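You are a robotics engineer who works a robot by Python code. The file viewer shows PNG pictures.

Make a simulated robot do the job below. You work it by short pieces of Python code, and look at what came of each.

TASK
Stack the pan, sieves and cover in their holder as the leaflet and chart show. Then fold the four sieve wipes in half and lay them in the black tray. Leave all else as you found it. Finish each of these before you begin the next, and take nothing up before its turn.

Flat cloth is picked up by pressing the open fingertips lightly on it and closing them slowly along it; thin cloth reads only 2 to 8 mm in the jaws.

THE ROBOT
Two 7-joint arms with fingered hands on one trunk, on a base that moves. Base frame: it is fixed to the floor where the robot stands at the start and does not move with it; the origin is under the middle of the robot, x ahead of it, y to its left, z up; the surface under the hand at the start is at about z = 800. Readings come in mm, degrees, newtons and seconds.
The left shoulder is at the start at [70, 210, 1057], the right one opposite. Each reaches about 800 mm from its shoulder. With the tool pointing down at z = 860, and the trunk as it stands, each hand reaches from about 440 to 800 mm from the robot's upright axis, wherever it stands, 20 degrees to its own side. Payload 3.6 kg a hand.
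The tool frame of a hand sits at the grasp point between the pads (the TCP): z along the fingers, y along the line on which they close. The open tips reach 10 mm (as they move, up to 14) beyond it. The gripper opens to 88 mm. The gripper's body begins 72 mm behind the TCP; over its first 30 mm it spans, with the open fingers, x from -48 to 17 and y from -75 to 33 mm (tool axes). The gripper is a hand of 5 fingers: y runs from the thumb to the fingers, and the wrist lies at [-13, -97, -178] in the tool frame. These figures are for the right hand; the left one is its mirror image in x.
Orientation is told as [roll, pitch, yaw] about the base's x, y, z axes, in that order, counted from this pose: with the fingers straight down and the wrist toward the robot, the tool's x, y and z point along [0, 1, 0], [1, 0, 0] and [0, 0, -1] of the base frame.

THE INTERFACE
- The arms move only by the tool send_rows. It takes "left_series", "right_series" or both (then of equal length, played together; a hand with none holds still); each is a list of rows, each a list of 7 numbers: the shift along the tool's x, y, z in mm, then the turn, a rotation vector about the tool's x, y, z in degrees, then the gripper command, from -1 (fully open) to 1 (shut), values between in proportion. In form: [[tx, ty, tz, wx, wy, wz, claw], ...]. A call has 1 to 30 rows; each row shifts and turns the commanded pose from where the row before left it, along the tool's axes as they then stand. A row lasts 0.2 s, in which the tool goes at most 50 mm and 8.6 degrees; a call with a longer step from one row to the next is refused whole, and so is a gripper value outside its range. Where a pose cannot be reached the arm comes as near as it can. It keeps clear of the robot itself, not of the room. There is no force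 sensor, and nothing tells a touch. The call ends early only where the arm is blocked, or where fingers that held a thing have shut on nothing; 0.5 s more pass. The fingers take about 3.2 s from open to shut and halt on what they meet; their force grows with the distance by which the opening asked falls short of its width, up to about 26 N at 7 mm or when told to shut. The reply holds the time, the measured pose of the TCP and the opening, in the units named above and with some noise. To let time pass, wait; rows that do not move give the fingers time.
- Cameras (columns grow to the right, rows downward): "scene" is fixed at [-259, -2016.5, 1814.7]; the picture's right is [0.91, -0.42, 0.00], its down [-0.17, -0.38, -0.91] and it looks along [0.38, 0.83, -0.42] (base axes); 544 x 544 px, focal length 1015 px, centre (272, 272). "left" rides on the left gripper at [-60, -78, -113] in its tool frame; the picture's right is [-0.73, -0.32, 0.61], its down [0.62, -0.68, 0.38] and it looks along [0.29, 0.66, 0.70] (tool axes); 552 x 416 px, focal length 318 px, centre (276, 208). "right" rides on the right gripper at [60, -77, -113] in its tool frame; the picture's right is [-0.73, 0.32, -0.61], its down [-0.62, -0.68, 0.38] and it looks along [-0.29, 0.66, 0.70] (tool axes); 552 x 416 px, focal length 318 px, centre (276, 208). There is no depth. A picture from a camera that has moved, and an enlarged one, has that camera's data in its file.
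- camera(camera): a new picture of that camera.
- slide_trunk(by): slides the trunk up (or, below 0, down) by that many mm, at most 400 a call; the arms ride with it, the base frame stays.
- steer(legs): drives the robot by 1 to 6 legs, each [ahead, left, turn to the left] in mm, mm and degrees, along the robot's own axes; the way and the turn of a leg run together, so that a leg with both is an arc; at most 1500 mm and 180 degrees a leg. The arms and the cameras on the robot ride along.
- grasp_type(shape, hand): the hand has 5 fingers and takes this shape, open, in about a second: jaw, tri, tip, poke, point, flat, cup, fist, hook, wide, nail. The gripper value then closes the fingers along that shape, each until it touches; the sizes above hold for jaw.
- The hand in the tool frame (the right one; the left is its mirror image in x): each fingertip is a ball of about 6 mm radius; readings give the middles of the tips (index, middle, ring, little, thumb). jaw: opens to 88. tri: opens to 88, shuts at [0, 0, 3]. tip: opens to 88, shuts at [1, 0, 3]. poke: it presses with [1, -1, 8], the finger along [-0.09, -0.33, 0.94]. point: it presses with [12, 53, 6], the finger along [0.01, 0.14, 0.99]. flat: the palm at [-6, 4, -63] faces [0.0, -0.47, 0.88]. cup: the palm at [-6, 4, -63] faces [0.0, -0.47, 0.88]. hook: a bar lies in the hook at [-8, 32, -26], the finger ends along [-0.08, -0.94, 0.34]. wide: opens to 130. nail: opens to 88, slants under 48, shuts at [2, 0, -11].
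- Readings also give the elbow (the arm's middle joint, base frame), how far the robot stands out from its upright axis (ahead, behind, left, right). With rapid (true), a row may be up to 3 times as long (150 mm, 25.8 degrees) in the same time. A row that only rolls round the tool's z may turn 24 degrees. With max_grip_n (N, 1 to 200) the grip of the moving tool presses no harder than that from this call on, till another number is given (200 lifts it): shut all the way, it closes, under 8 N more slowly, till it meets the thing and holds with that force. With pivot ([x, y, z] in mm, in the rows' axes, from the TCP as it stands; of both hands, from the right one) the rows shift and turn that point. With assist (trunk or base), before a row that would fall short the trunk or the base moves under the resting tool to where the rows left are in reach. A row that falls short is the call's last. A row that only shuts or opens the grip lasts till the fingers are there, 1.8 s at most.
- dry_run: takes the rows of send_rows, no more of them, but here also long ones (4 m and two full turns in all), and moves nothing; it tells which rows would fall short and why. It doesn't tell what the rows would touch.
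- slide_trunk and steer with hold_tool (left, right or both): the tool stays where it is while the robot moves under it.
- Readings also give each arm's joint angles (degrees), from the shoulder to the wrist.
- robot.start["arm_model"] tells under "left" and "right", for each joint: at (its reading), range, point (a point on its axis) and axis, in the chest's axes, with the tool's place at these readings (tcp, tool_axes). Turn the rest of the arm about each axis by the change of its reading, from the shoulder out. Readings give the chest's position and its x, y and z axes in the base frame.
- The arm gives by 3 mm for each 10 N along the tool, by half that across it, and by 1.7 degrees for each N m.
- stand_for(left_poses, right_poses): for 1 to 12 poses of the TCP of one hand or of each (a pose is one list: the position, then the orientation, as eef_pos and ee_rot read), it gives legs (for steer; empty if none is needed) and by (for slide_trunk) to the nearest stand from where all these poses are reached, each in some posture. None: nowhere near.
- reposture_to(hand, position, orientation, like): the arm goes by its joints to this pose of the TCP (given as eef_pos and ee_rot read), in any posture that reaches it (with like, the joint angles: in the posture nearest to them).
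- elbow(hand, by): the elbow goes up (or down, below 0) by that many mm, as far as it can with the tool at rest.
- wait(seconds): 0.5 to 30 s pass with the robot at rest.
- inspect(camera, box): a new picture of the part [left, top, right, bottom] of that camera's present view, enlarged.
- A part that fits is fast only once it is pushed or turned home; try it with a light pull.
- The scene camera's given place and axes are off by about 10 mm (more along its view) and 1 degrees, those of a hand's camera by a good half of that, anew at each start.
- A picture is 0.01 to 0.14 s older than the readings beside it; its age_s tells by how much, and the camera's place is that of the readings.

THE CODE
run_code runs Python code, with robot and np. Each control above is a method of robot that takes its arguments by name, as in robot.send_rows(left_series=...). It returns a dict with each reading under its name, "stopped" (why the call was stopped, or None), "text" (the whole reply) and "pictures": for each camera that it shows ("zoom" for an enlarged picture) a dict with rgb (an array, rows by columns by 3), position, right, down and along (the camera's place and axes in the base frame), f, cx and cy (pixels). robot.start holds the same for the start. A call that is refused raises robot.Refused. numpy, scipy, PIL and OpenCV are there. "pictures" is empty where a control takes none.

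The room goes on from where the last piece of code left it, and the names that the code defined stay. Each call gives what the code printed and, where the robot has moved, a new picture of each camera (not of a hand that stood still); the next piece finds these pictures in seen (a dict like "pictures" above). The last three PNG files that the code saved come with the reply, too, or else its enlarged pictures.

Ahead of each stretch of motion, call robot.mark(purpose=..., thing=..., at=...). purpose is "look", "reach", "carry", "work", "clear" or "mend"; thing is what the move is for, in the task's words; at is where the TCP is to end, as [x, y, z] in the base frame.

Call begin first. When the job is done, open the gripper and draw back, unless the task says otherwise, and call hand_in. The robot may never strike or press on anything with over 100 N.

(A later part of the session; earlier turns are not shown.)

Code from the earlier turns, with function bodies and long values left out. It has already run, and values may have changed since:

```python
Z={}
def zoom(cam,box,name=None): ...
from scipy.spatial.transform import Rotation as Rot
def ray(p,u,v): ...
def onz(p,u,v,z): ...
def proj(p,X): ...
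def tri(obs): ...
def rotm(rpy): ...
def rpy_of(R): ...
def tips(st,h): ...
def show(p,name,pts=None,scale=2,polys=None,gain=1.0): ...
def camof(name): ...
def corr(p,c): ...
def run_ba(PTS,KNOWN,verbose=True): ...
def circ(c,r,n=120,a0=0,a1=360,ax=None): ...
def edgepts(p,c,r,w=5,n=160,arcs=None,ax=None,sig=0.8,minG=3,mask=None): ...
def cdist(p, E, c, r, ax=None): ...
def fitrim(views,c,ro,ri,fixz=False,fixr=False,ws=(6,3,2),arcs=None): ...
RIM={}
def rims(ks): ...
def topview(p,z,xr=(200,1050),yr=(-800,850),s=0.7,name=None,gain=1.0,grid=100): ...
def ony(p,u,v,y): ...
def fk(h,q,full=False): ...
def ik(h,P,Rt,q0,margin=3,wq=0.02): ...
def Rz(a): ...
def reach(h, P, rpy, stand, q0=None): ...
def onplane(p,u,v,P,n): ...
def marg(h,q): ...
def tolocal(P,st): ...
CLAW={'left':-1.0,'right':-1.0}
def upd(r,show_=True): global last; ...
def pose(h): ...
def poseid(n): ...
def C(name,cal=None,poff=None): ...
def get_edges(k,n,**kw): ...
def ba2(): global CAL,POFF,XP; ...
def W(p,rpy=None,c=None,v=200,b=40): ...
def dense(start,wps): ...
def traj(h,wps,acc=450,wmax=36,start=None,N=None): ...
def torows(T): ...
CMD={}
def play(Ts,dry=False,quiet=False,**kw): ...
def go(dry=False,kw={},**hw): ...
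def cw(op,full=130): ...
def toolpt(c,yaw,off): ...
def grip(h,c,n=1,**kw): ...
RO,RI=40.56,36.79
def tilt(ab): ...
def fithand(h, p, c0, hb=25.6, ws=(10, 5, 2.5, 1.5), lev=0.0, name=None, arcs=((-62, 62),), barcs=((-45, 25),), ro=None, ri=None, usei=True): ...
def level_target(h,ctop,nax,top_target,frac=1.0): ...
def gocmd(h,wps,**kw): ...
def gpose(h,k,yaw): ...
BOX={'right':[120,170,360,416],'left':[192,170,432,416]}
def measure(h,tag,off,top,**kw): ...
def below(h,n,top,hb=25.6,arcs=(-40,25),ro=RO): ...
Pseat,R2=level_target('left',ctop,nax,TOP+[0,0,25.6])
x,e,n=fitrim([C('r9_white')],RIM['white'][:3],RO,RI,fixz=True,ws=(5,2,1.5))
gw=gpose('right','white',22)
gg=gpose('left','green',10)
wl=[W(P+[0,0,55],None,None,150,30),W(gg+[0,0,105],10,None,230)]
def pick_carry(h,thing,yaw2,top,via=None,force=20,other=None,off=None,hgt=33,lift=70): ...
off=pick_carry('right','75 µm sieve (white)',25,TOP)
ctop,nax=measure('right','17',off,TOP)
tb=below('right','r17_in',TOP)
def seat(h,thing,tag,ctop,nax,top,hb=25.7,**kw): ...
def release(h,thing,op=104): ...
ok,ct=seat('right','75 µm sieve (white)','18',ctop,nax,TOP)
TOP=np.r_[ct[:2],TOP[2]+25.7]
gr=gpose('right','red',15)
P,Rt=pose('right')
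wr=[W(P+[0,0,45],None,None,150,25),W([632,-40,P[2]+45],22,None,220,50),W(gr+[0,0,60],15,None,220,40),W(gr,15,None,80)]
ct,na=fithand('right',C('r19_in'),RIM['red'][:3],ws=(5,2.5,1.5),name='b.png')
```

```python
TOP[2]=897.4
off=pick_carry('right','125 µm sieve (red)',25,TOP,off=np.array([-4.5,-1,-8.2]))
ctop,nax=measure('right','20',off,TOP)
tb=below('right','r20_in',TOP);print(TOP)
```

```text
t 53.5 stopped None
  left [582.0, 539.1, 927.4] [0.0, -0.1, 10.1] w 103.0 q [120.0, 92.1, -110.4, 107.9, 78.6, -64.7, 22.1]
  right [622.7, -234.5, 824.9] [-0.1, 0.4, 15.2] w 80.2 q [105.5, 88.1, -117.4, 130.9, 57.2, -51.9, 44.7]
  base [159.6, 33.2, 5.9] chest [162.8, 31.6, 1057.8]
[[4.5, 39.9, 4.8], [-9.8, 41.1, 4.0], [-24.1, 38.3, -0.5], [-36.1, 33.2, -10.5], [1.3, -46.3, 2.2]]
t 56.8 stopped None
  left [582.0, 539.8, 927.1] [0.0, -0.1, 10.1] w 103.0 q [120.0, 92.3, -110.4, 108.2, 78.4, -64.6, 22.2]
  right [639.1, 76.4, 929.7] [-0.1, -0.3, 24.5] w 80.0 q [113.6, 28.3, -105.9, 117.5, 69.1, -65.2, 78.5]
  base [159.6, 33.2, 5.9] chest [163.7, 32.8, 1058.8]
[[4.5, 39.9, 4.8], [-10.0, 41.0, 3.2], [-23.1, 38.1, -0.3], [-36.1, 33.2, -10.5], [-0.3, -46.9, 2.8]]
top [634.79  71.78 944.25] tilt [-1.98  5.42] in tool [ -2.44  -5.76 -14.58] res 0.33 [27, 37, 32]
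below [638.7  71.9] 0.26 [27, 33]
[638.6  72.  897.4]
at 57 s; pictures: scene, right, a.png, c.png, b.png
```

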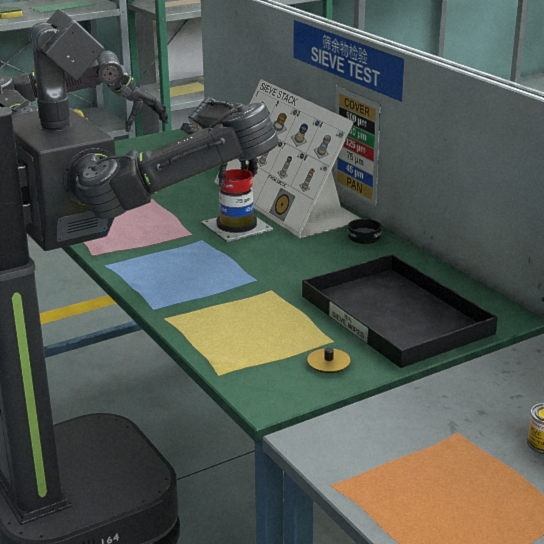

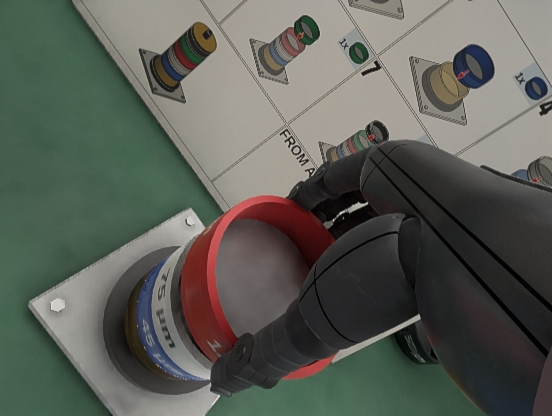

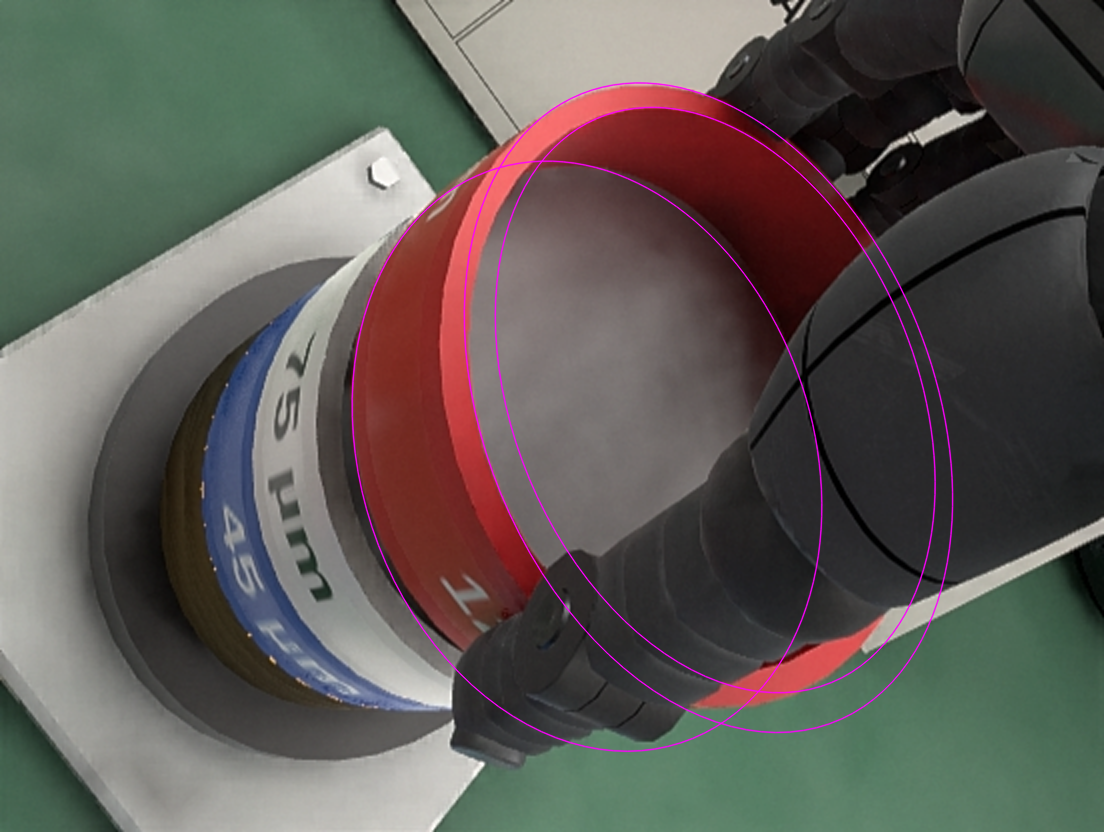

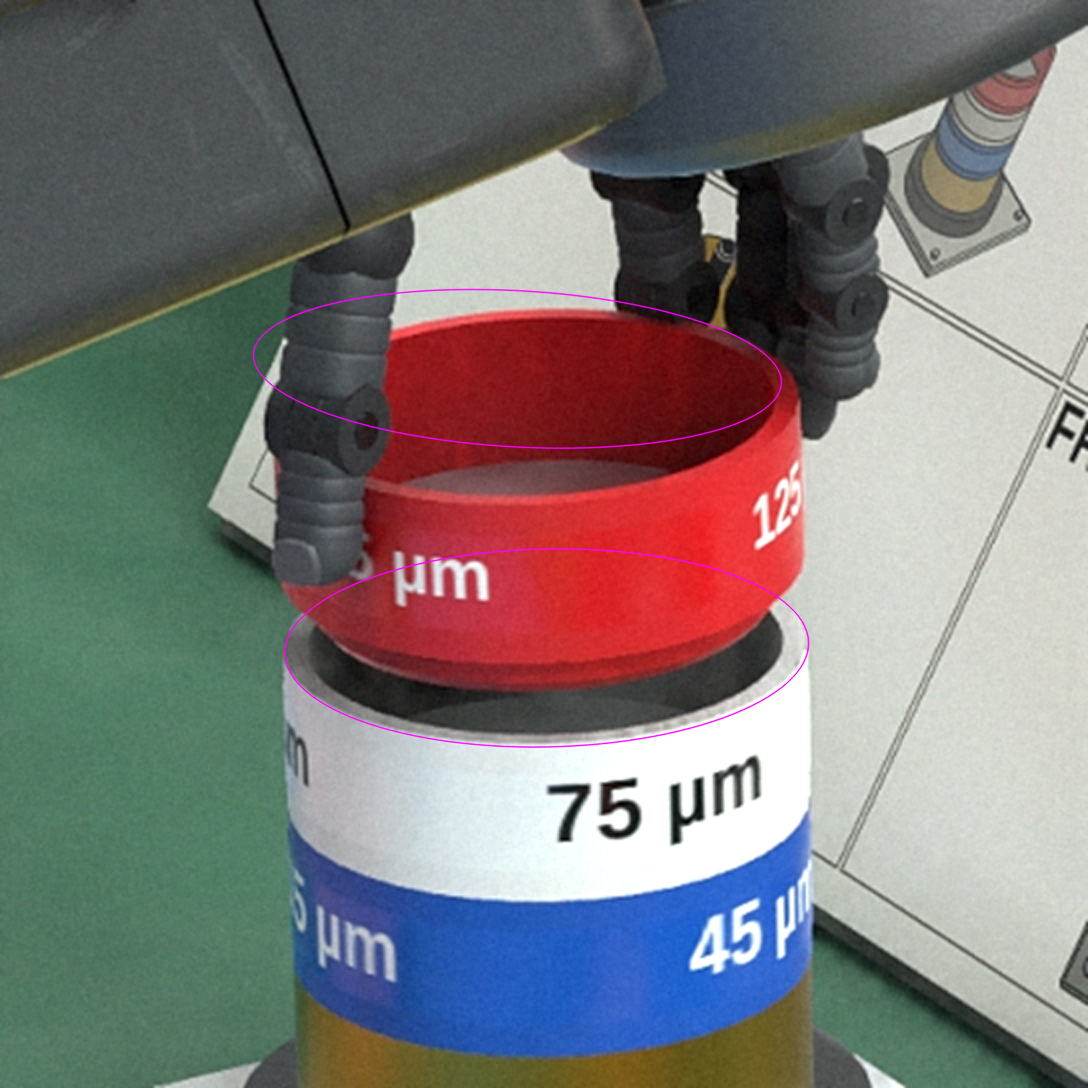

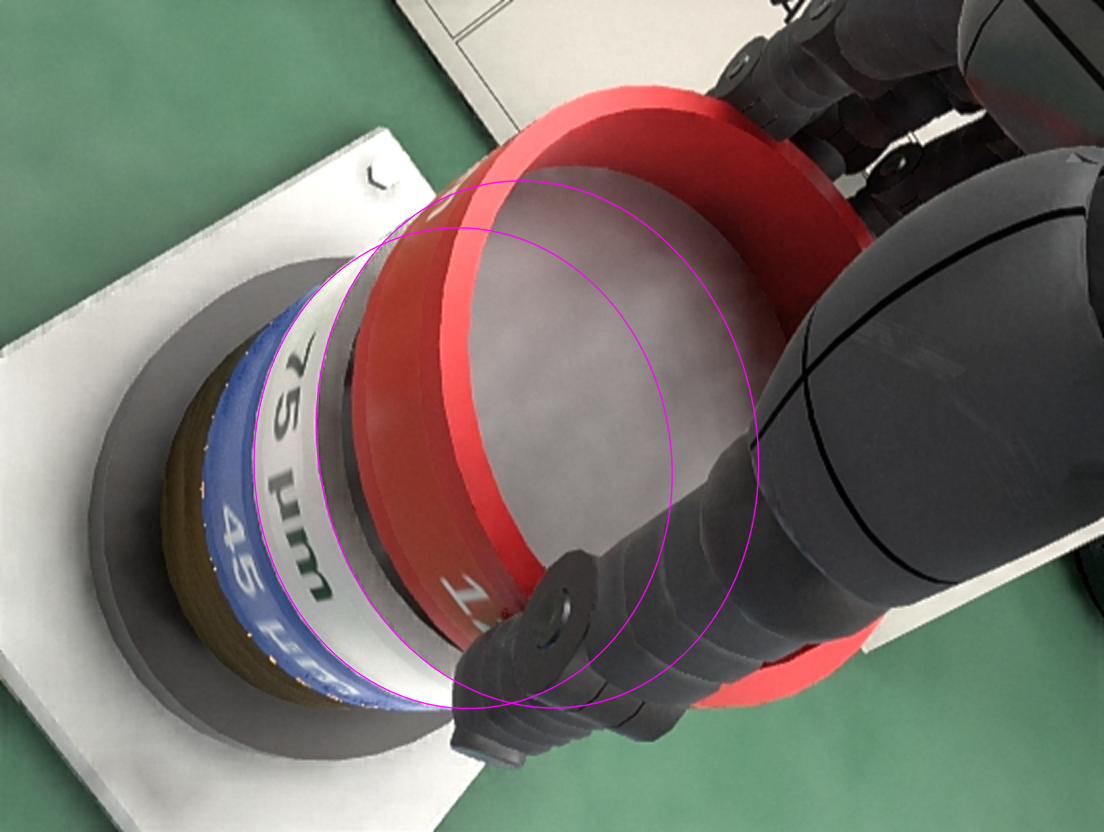

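```python
import io,contextlib
def edge_score(h,p,ct,na,hb=25.6):
    P,Rt=pose(h);sx=1 if h=='right' else -1
    a=Rt[:,0]*sx;a=a-na*(a@na);a/=np.linalg.norm(a);b=np.cross(na,a);b*=np.sign(b@Rt[:,1])
    A=np.stack([a,b,na],1);n=0
    for c,r,ar in [(ct,RO,[(-62,78),(236,250)]),(ct,RI,[(-62,128)]),(ct-na*hb,RO,[(-45,25)])]:
        e=edgepts(p,c,r,2,n=180,arcs=ar,ax=A)
        if len(e): n+=(abs(cdist(p,e,c,r,A))<.7).sum()
    return n
def fitbest(h,p,c0,name='a.png'):
    P,Rt=pose(h);best=None
    for dx in (-2,0,2):
        for dy in (-2.5,0,2.5):
            with contextlib.redirect_stdout(io.StringIO()):
                try: ct,na=fithand(h,p,c0+Rt[:,0]*dx+Rt[:,1]*dy,ws=(6,4,2.5,1.5),lev=.3)
                except Exception: continue
            s=edge_score(h,p,ct,na)
            if best is None or s>best[0]: best=(s,ct,na)
    print('score',best[0])
    return fithand(h,p,best[1],ws=(5,2.5,1.5),name=name)
def measure(h,tag,off,top,**kw):
    n=h[0]+tag+'_in';zoom(h,BOX[h],n);P,Rt=pose(h)
    ct,na=fitbest(h,C(n),P+Rt@off)
    q=proj(C('s0'),top+[0,0,15]);zoom('scene',[int(q[0])-35,int(q[1])-35,int(q[0])+35,int(q[1])+35],'s'+tag)
    show(C('s'+tag),'c.png',polys=[circ(top,RO),circ(ct,RO,ax=Rot.from_rotvec(np.cross([0,0,1],na)).as_matrix())],gain=1.5)
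    return ct,na
ctop,nax=measure('right','20',off,TOP)
```

```text
score 149
top [638.11  72.25 936.86] tilt [-0.19 -1.34] in tool [-3.38 -2.58 -7.17] res 0.46 [70, 83, 28]
at 57 s; pictures: a.png, c.png
```

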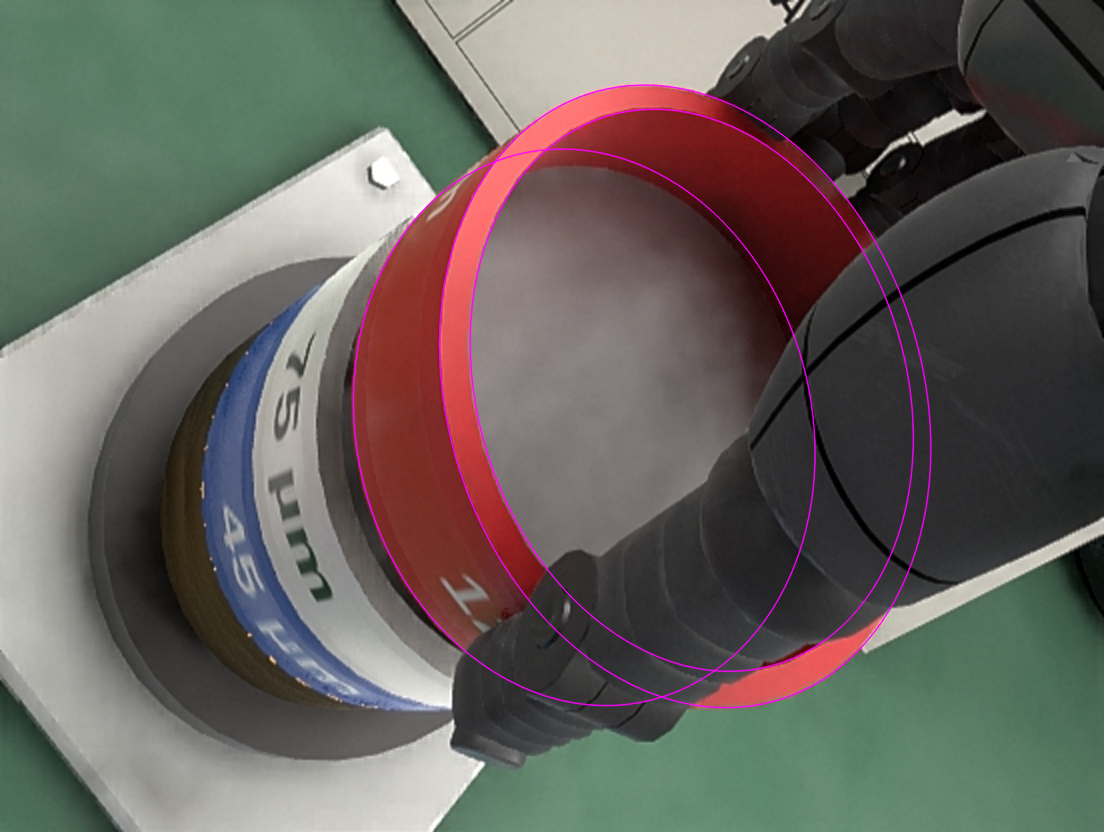

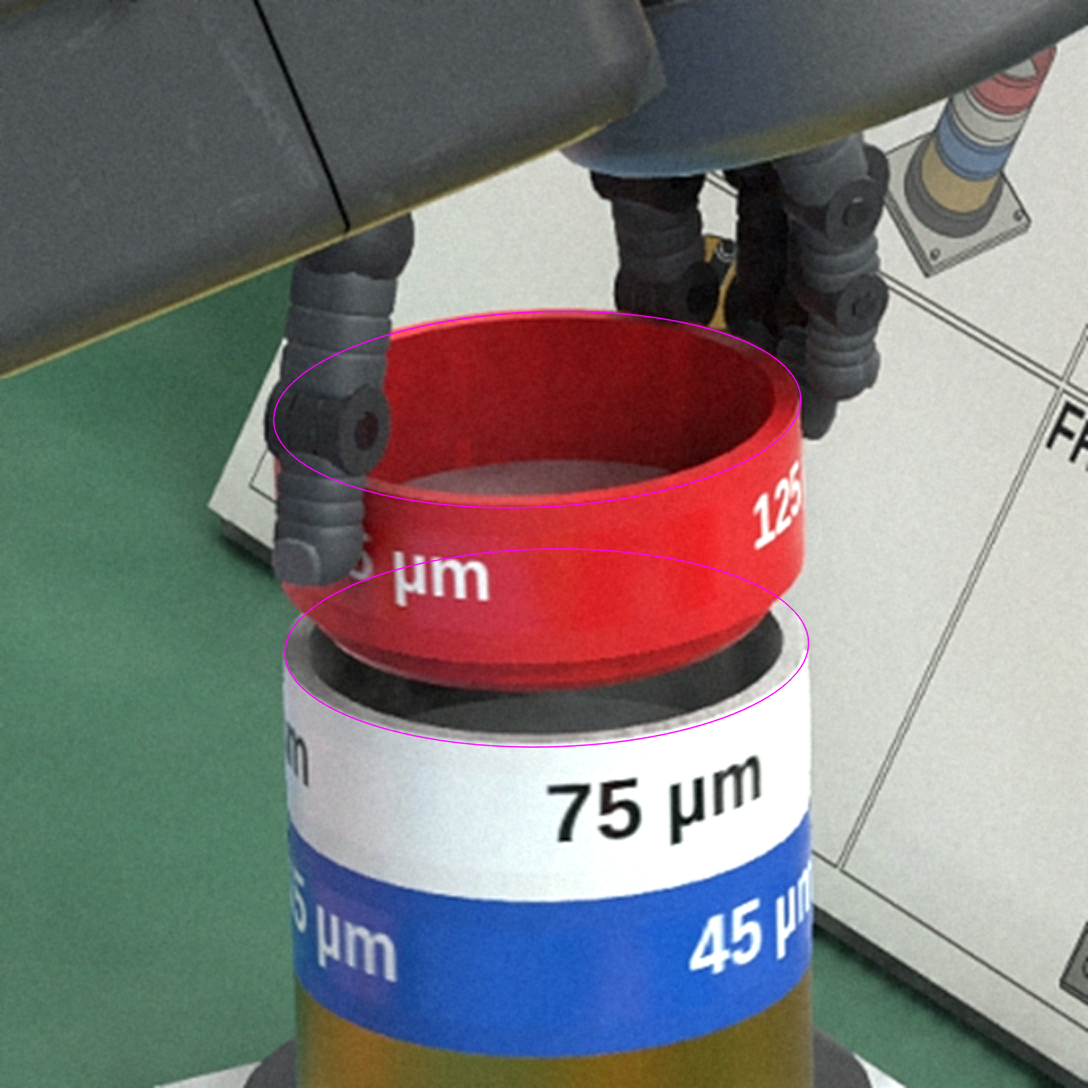

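```python
ok,ct=seat('right','125 µm sieve (red)','21',ctop,nax,TOP,hb=26)
assert ok
TOP=np.r_[ct[:2],TOP[2]+26]
release('right','125 µm sieve (red)')
x,e,n=fitrim([C('r9_black'),C('r16_black')],RIM['black'][:3],RO,RI,fixz=True,ws=(4,2,1.5));print('black',x,e,n,RIM['black'])
x,e,n=fitrim([C('l16_green')],RIM['green'][:3],RO,RI,fixz=True,ws=(4,2,1.5));print('green',x,e,n,RIM['green'])
RIM['green'][:2]=x[:2]
show(C('r9_black'),'b.png',polys=rims(['black']),gain=1.8)
topview(C('r9'),800,xr=(700,1050),yr=(-300,100),s=2.6,name='c.png',gain=1.5,grid=50)
```

```text
t 58.2 stopped None
  left [581.9, 539.6, 927.3] [0.0, -0.1, 10.1] w 103.0 q [120.0, 92.3, -110.4, 108.2, 78.4, -64.6, 22.2]
  right [639.5, 76.4, 916.0] [0.3, 0.7, 24.6] w 80.0 q [111.9, 28.1, -106.6, 117.0, 68.2, -64.6, 78.6]
  base [159.6, 33.2, 5.9] chest [163.4, 32.5, 1058.9]
top [638.57  72.16 923.5 ] tilt [-0.03 -0.18] in tool [-3.43 -2.7  -7.49] res 0.27 [70, 78, 33]
seated True dz 26.1
t 59.9 stopped None
  left [582.0, 539.7, 927.1] [0.0, -0.1, 10.1] w 103.0 q [120.0, 92.3, -110.4, 108.2, 78.5, -64.6, 22.2]
  right [639.4, 76.6, 914.5] [0.3, 0.8, 24.6] w 99.2 q [111.8, 28.1, -106.6, 117.0, 68.0, -64.5, 78.8]
  base [159.6, 33.2, 5.9] chest [163.6, 32.7, 1058.8]
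[[5.2, 54.1, -0.4], [-8.9, 58.1, -1.9], [-22.5, 59.4, -3.8], [-36.1, 54.9, -20.1], [-0.6, -57.4, -2.6]]
black [ 885.8 -120.3  832.6   40.4   36.9] 0.24319175227686068 600 [ 886.5 -120.1  832.7   40.6   36.8]
green [581.1 539.7 832.8  40.5  36.9] 0.24734111784255491 320 [581.5 540.8 832.8  40.5  36.7]
at 60 s; pictures: scene, right, a.png, b.png, c.png
```

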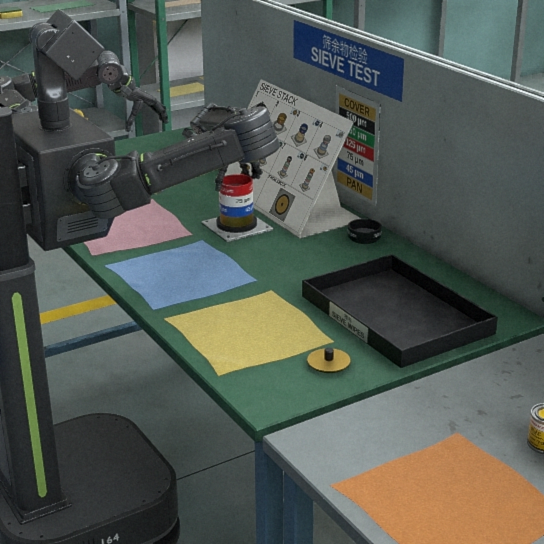

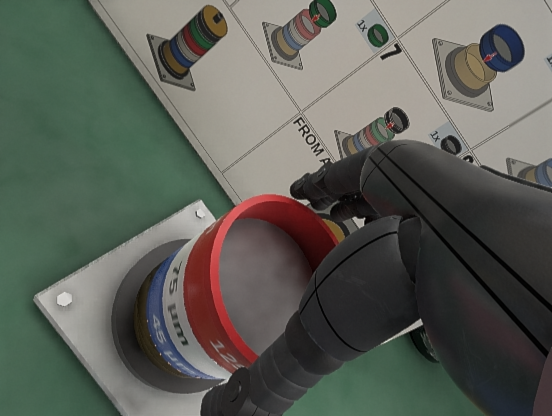

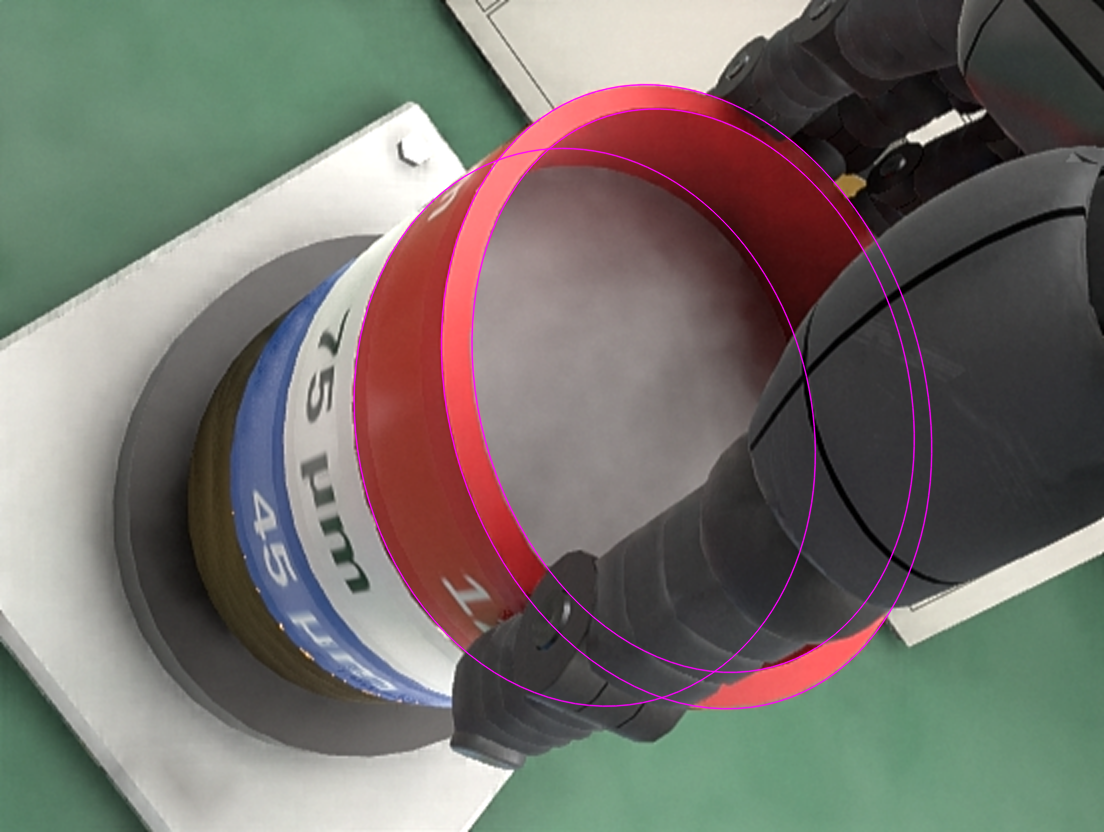

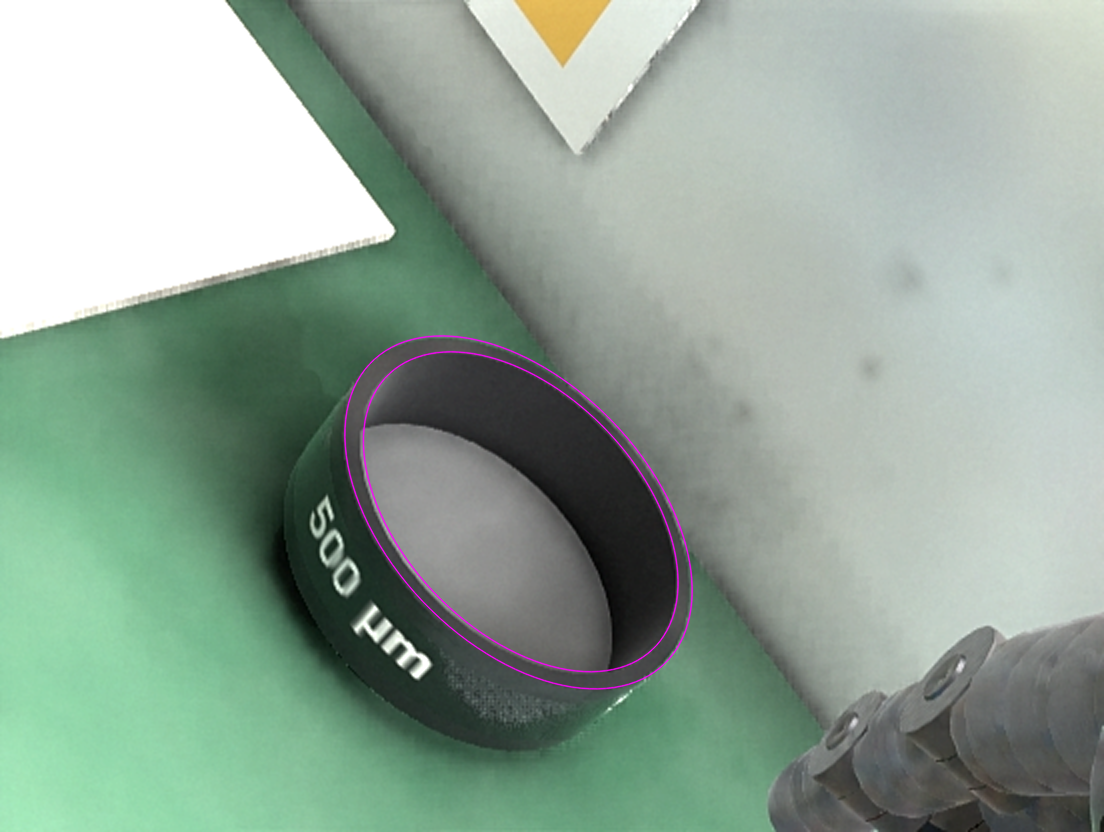

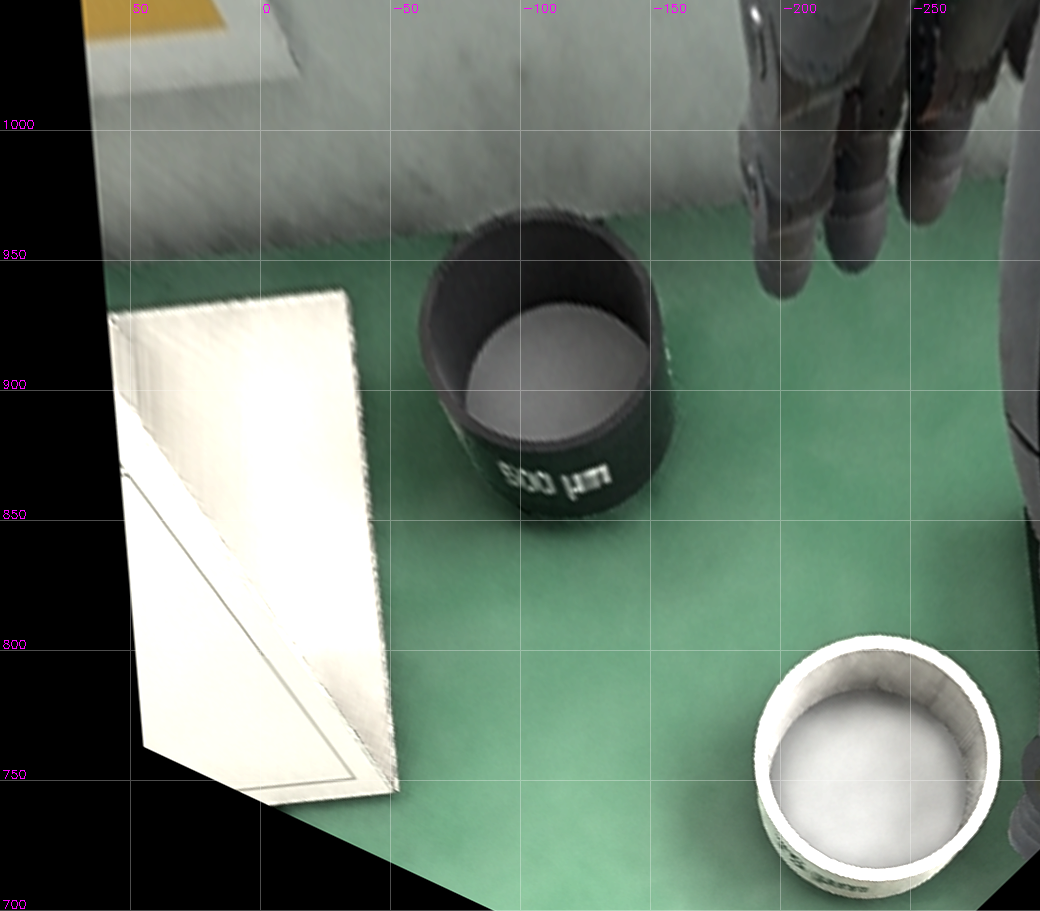

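```python
RIM['black'][:2]=[885.9,-120.3]
gb=gpose('right','black',22);gg=gpose('left','green',10)
P,Rt=pose('right')
wr=[W(P+[0,0,42],None,None,150,25),W([680,-135,955],22,cw(100),230,70),W(gb+[-12,-5,85],22,cw(99),200)]
wl=[W(gg+[0,0,45],10,None,100),W(gg,10,cw(104),60)]
go(dry=True,right=wr,left=wl)
robot.mark(purpose='reach',thing='250 µm sieve (green)',at=gg.tolist())
r=go(right=wr,left=wl)
zoom('left',BOX['left'],'l22_in');ct,na=fithand('left',C('l22_in'),RIM['green'][:3],ws=(5,2.5,1.5),name='a.png')
```

```text
dry 13 every row is in reach
left fingertips at the last pose, as now bent (base frame): [[640.0, 540.0, 825.0], [639.0, 555.0, 824.0], [636.0, 569.0, 827.0], [631.0, 580.0, 844.0], [525.0, 525.0, 826.0]]
right fingertips at the last pose, as now bent (base frame): [[922.0, -96.0, 905.0], [931.0, -108.0, 906.0], [938.0, -121.0, 909.0], [938.0, -135.0, 925.0], [821.0, -143.0, 909.0]]
t 63.9 stopped None
  left [583.2, 534.9, 823.2] [0.0, 0.0, 10.0] w 103.0 q [109.8, 91.9, -119.5, 108.4, 69.1, -47.0, 28.9]
  right [874.7, -121.5, 905.2] [0.2, 0.2, 22.2] w 96.8 q [101.0, 36.9, -105.6, 65.2, 93.7, -49.5, 13.7]
  base [159.6, 33.2, 5.9] chest [164.1, 32.2, 1058.2]
top [581.13 539.75 832.86] tilt [-0.14  0.06] in tool [ 5.14 -1.2  -9.66] res 0.29 [62, 86, 33]
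at 64 s; pictures: scene, right, left, a.png
```

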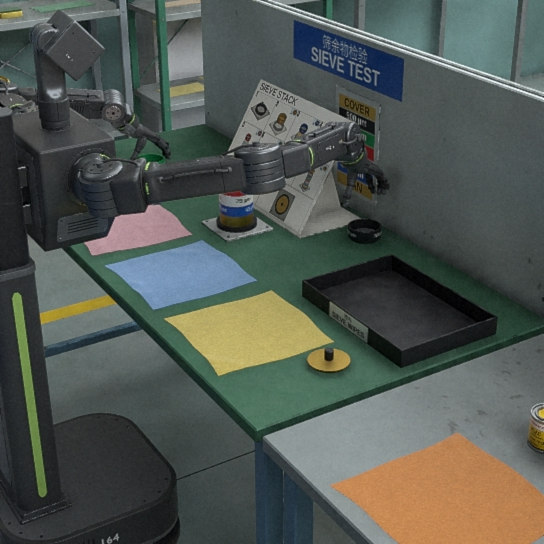

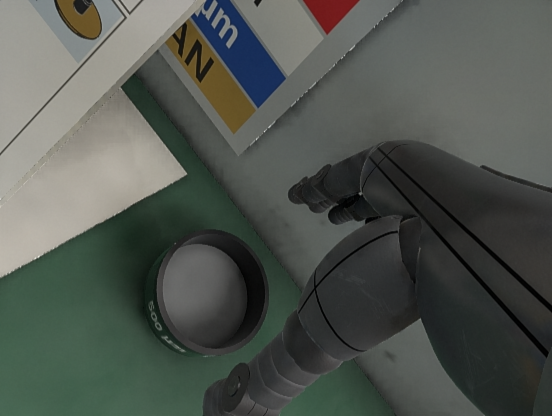

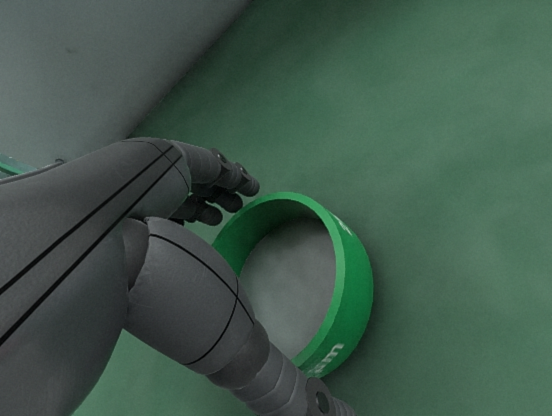

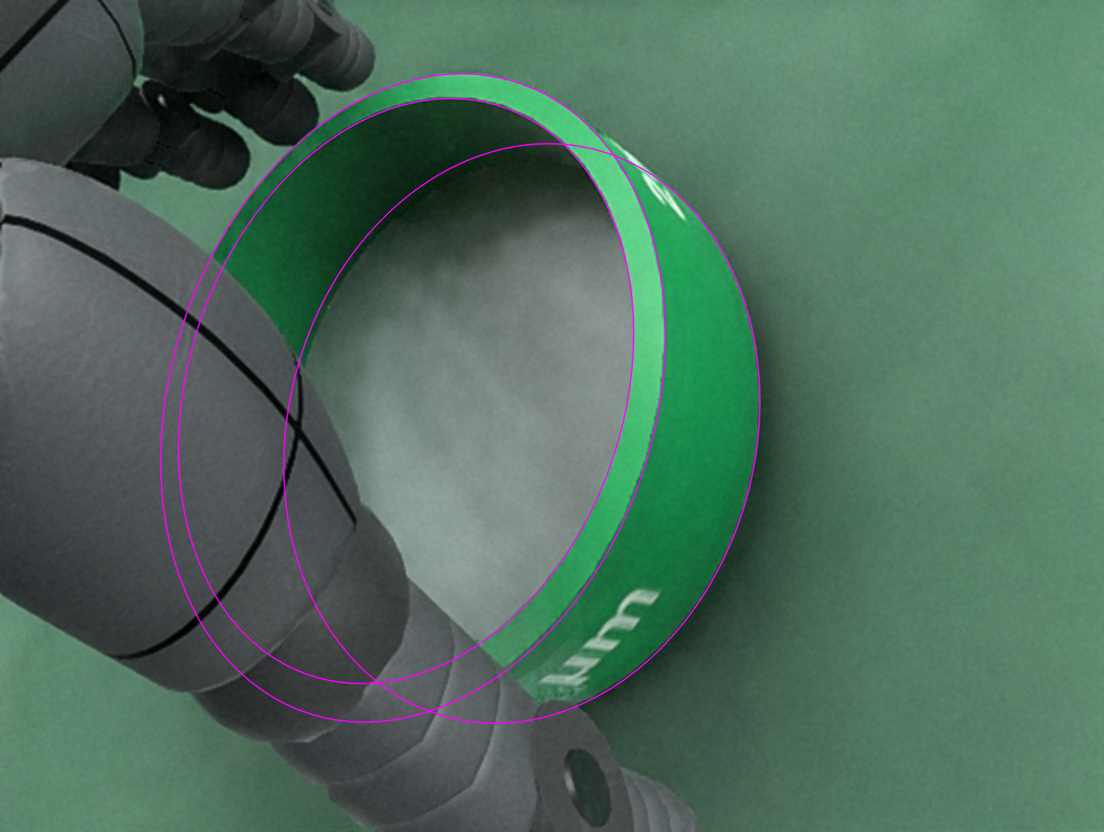

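```python
Z['r22']=seen['right']
off=pick_carry('left','250 µm sieve (green)',-20,TOP,off=np.array([4.8,-1.8,-9.0]))
ctop,nax=measure('left','23',off,TOP)
tb=below('left','l23_in',TOP);print(TOP)
```

```text
t 65.4 stopped None
  left [583.6, 534.9, 823.0] [0.0, 0.0, 10.0] w 74.2 q [109.7, 91.8, -119.5, 108.3, 69.1, -46.9, 28.9]
  right [874.8, -121.5, 905.0] [0.2, 0.2, 22.2] w 96.8 q [101.0, 36.9, -105.6, 65.2, 93.7, -49.5, 13.7]
  base [159.6, 33.2, 5.9] chest [164.1, 32.1, 1058.2]
[[-5.6, 42.0, 3.3], [10.5, 43.0, 4.0], [23.5, 40.1, -0.1], [35.9, 38.7, -10.5], [-0.6, -42.5, 2.8]]
t 70.2 stopped None
  left [638.5, 66.9, 954.4] [0.1, 0.1, -20.0] w 74.4 q [115.4, 26.7, -103.2, 114.4, 75.4, -62.6, 68.9]
  right [875.0, -122.7, 904.8] [0.3, 0.2, 22.2] w 96.8 q [101.2, 37.1, -105.6, 65.5, 93.6, -49.5, 13.9]
  base [159.6, 33.2, 5.9] chest [165.1, 30.9, 1057.8]
[[-5.6, 42.0, 3.3], [8.4, 42.6, 3.2], [23.5, 40.1, -0.1], [35.9, 38.7, -10.5], [0.0, -43.2, 2.7]]
score 147
top [639.32  73.17 963.94] tilt [-0.88  1.04] in tool [ 6.19 -1.39 -9.52] res 0.28 [63, 87, 31]
below [639.   72.4] 0.27 [33, 23]
[638.6  72.2 923.4]
at 70 s; pictures: scene, left, a.png, c.png, b.png
```

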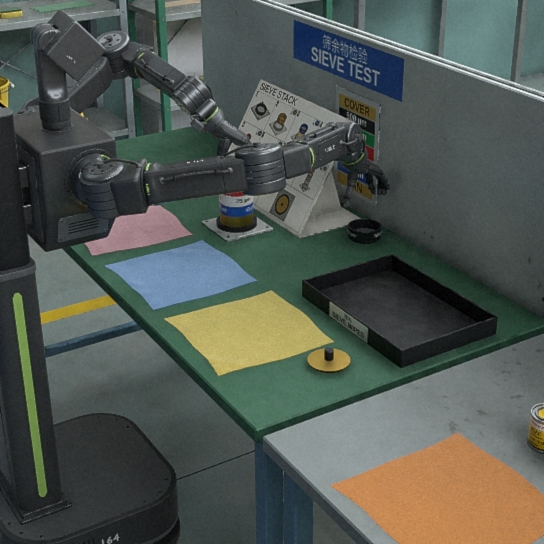

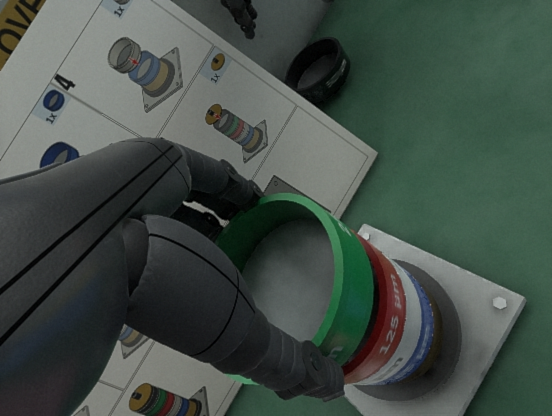

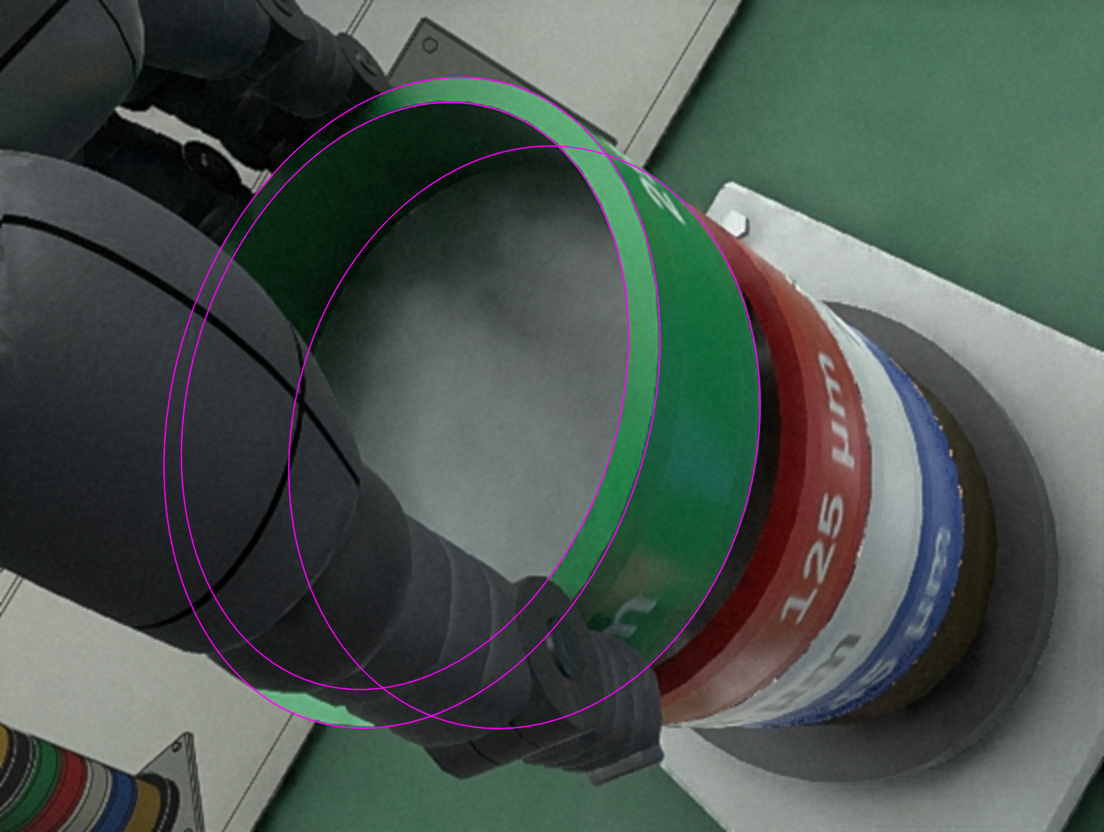

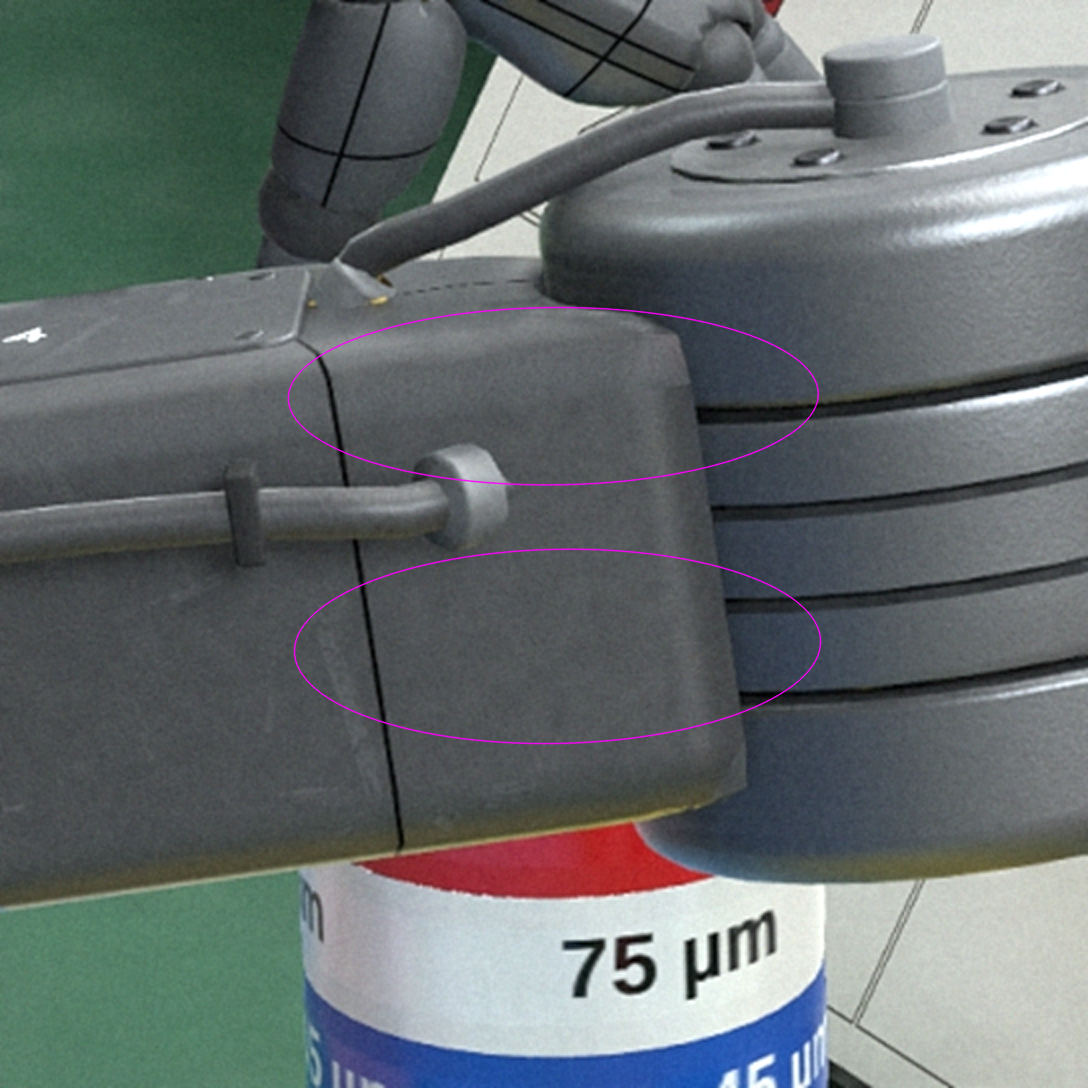

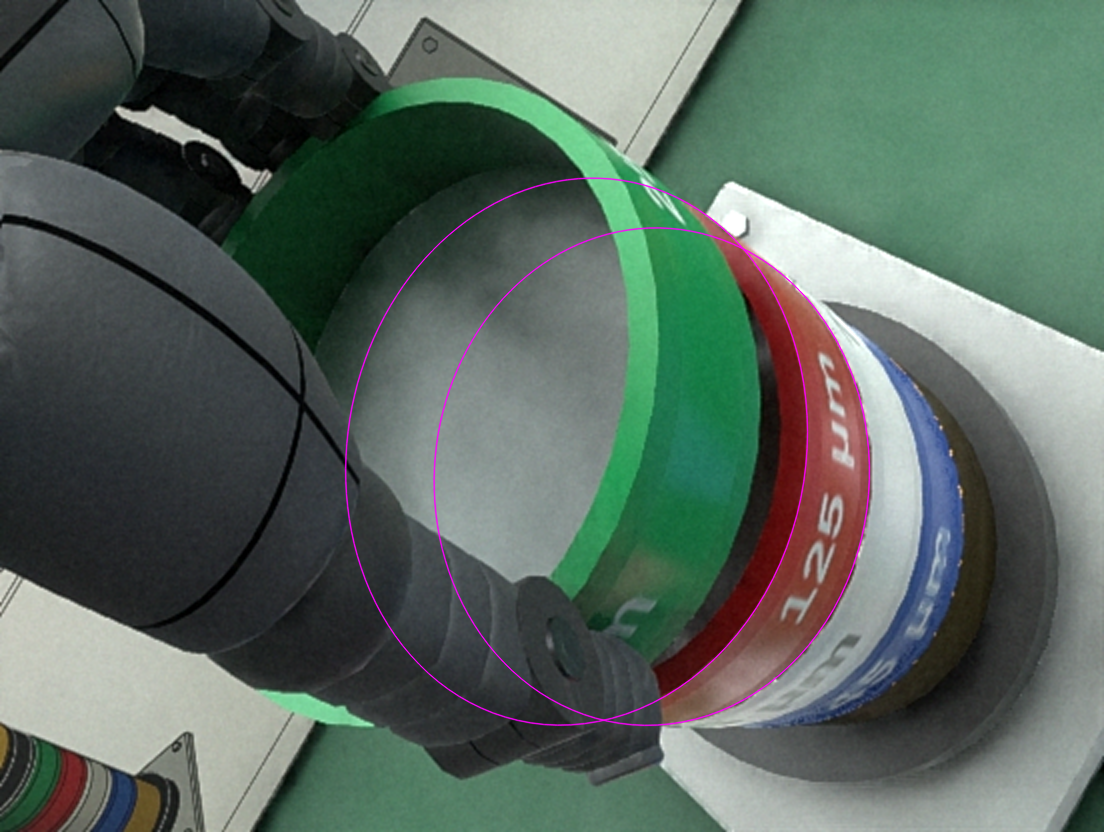

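```python
TOP=(TOP+tb)/2
ok,ct=seat('left','250 µm sieve (green)','24',ctop,nax,TOP,hb=26)
assert ok
TOP=np.r_[ct[:2],TOP[2]+26]
release('left','250 µm sieve (green)')
zoom('right',[120,210,300,380],'r24_black')
x,e,n=fitrim([C('r24_black')],RIM['black'][:3],RO,RI,fixz=True,ws=(4,2,1.5));print('black',x,e,n)
print('wall',[onz(C('r22'),u,v,800) for u,v in [(300,287),(225,197),(160,108)]])
gb=gpose('right','black',22)
P,Rt=pose('left')
wl=[W(P+[0,0,42],None,None,150,25),W([615,300,985],-10,None,220)]
wr=[W(gb+[0,0,40],22,None,90,20),W(gb,22,None,50)]
go(dry=True,right=wr,left=wl)
robot.mark(purpose='reach',thing='500 µm sieve (black)',at=gb.tolist())
r=go(right=wr,left=wl)
zoom('right',BOX['right'],'r25_in');ct,na=fithand('right',C('r25_in'),RIM['black'][:3],ws=(5,2.5,1.5),name='b.png')
```

```text
t 71.4 stopped None
  left [638.2, 66.4, 939.8] [1.0, -0.5, -20.0] w 81.0 q [114.1, 26.2, -104.4, 115.4, 71.8, -62.5, 71.0]
  right [874.8, -122.7, 905.2] [0.2, 0.2, 22.2] w 96.8 q [101.2, 37.1, -105.6, 65.5, 93.6, -49.5, 13.9]
  base [159.6, 33.2, 5.9] chest [164.8, 30.8, 1057.9]
top [638.99  72.59 949.17] tilt [-0.27 -0.38] in tool [ 6.25 -1.3  -9.27] res 0.29 [67, 84, 29]
seated True dz 25.77
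t 73.0 stopped None
  left [638.6, 66.3, 937.6] [1.0, -0.4, -20.0] w 104.6 q [113.9, 26.1, -104.5, 115.4, 71.5, -62.4, 71.2]
  right [874.9, -122.7, 904.9] [0.3, 0.2, 22.2] w 96.8 q [101.2, 37.1, -105.6, 65.5, 93.6, -49.5, 13.9]
  base [159.6, 33.2, 5.9] chest [165.0, 30.8, 1057.8]
[[-4.7, 56.4, -2.8], [8.2, 56.9, -0.3], [22.3, 59.3, -4.4], [36.4, 53.4, -20.0], [-1.1, -58.3, -3.6]]
black [ 885.8 -120.3  832.7   40.3   36.8] 0.24226122013666912 311
wall [array([ 973.1, -171.4,  800. ]), array([956.8, -65.3, 800. ]), array([950.3,  29.2, 800. ])]
dry 9 every row is in reach
left fingertips at the last pose, as now bent (base frame): [[670.0, 285.0, 988.0], [673.0, 299.0, 986.0], [677.0, 312.0, 989.0], [674.0, 326.0, 1005.0], [557.0, 309.0, 988.0]]
right fingertips at the last pose, as now bent (base frame): [[932.0, -91.0, 822.0], [941.0, -103.0, 823.0], [947.0, -115.0, 826.0], [949.0, -128.0, 843.0], [834.0, -136.0, 825.0]]
t 76.3 stopped None
  left [614.8, 299.9, 985.6] [0.0, 0.0, -10.1] w 104.4 q [122.8, 66.5, -106.4, 123.0, 83.5, -66.4, 43.4]
  right [885.3, -114.8, 823.3] [0.0, 0.0, 21.8] w 96.8 q [92.4, 33.5, -106.9, 60.3, 90.6, -41.1, 14.5]
  base [159.6, 33.2, 5.9] chest [164.6, 31.8, 1058.1]
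top [ 885.63 -120.22  832.31] tilt [-0.26  0.  ] in tool [-5.16 -1.71 -9.01] res 0.32 [56, 71, 28]
at 76 s; pictures: scene, right, left, a.png, b.png
```

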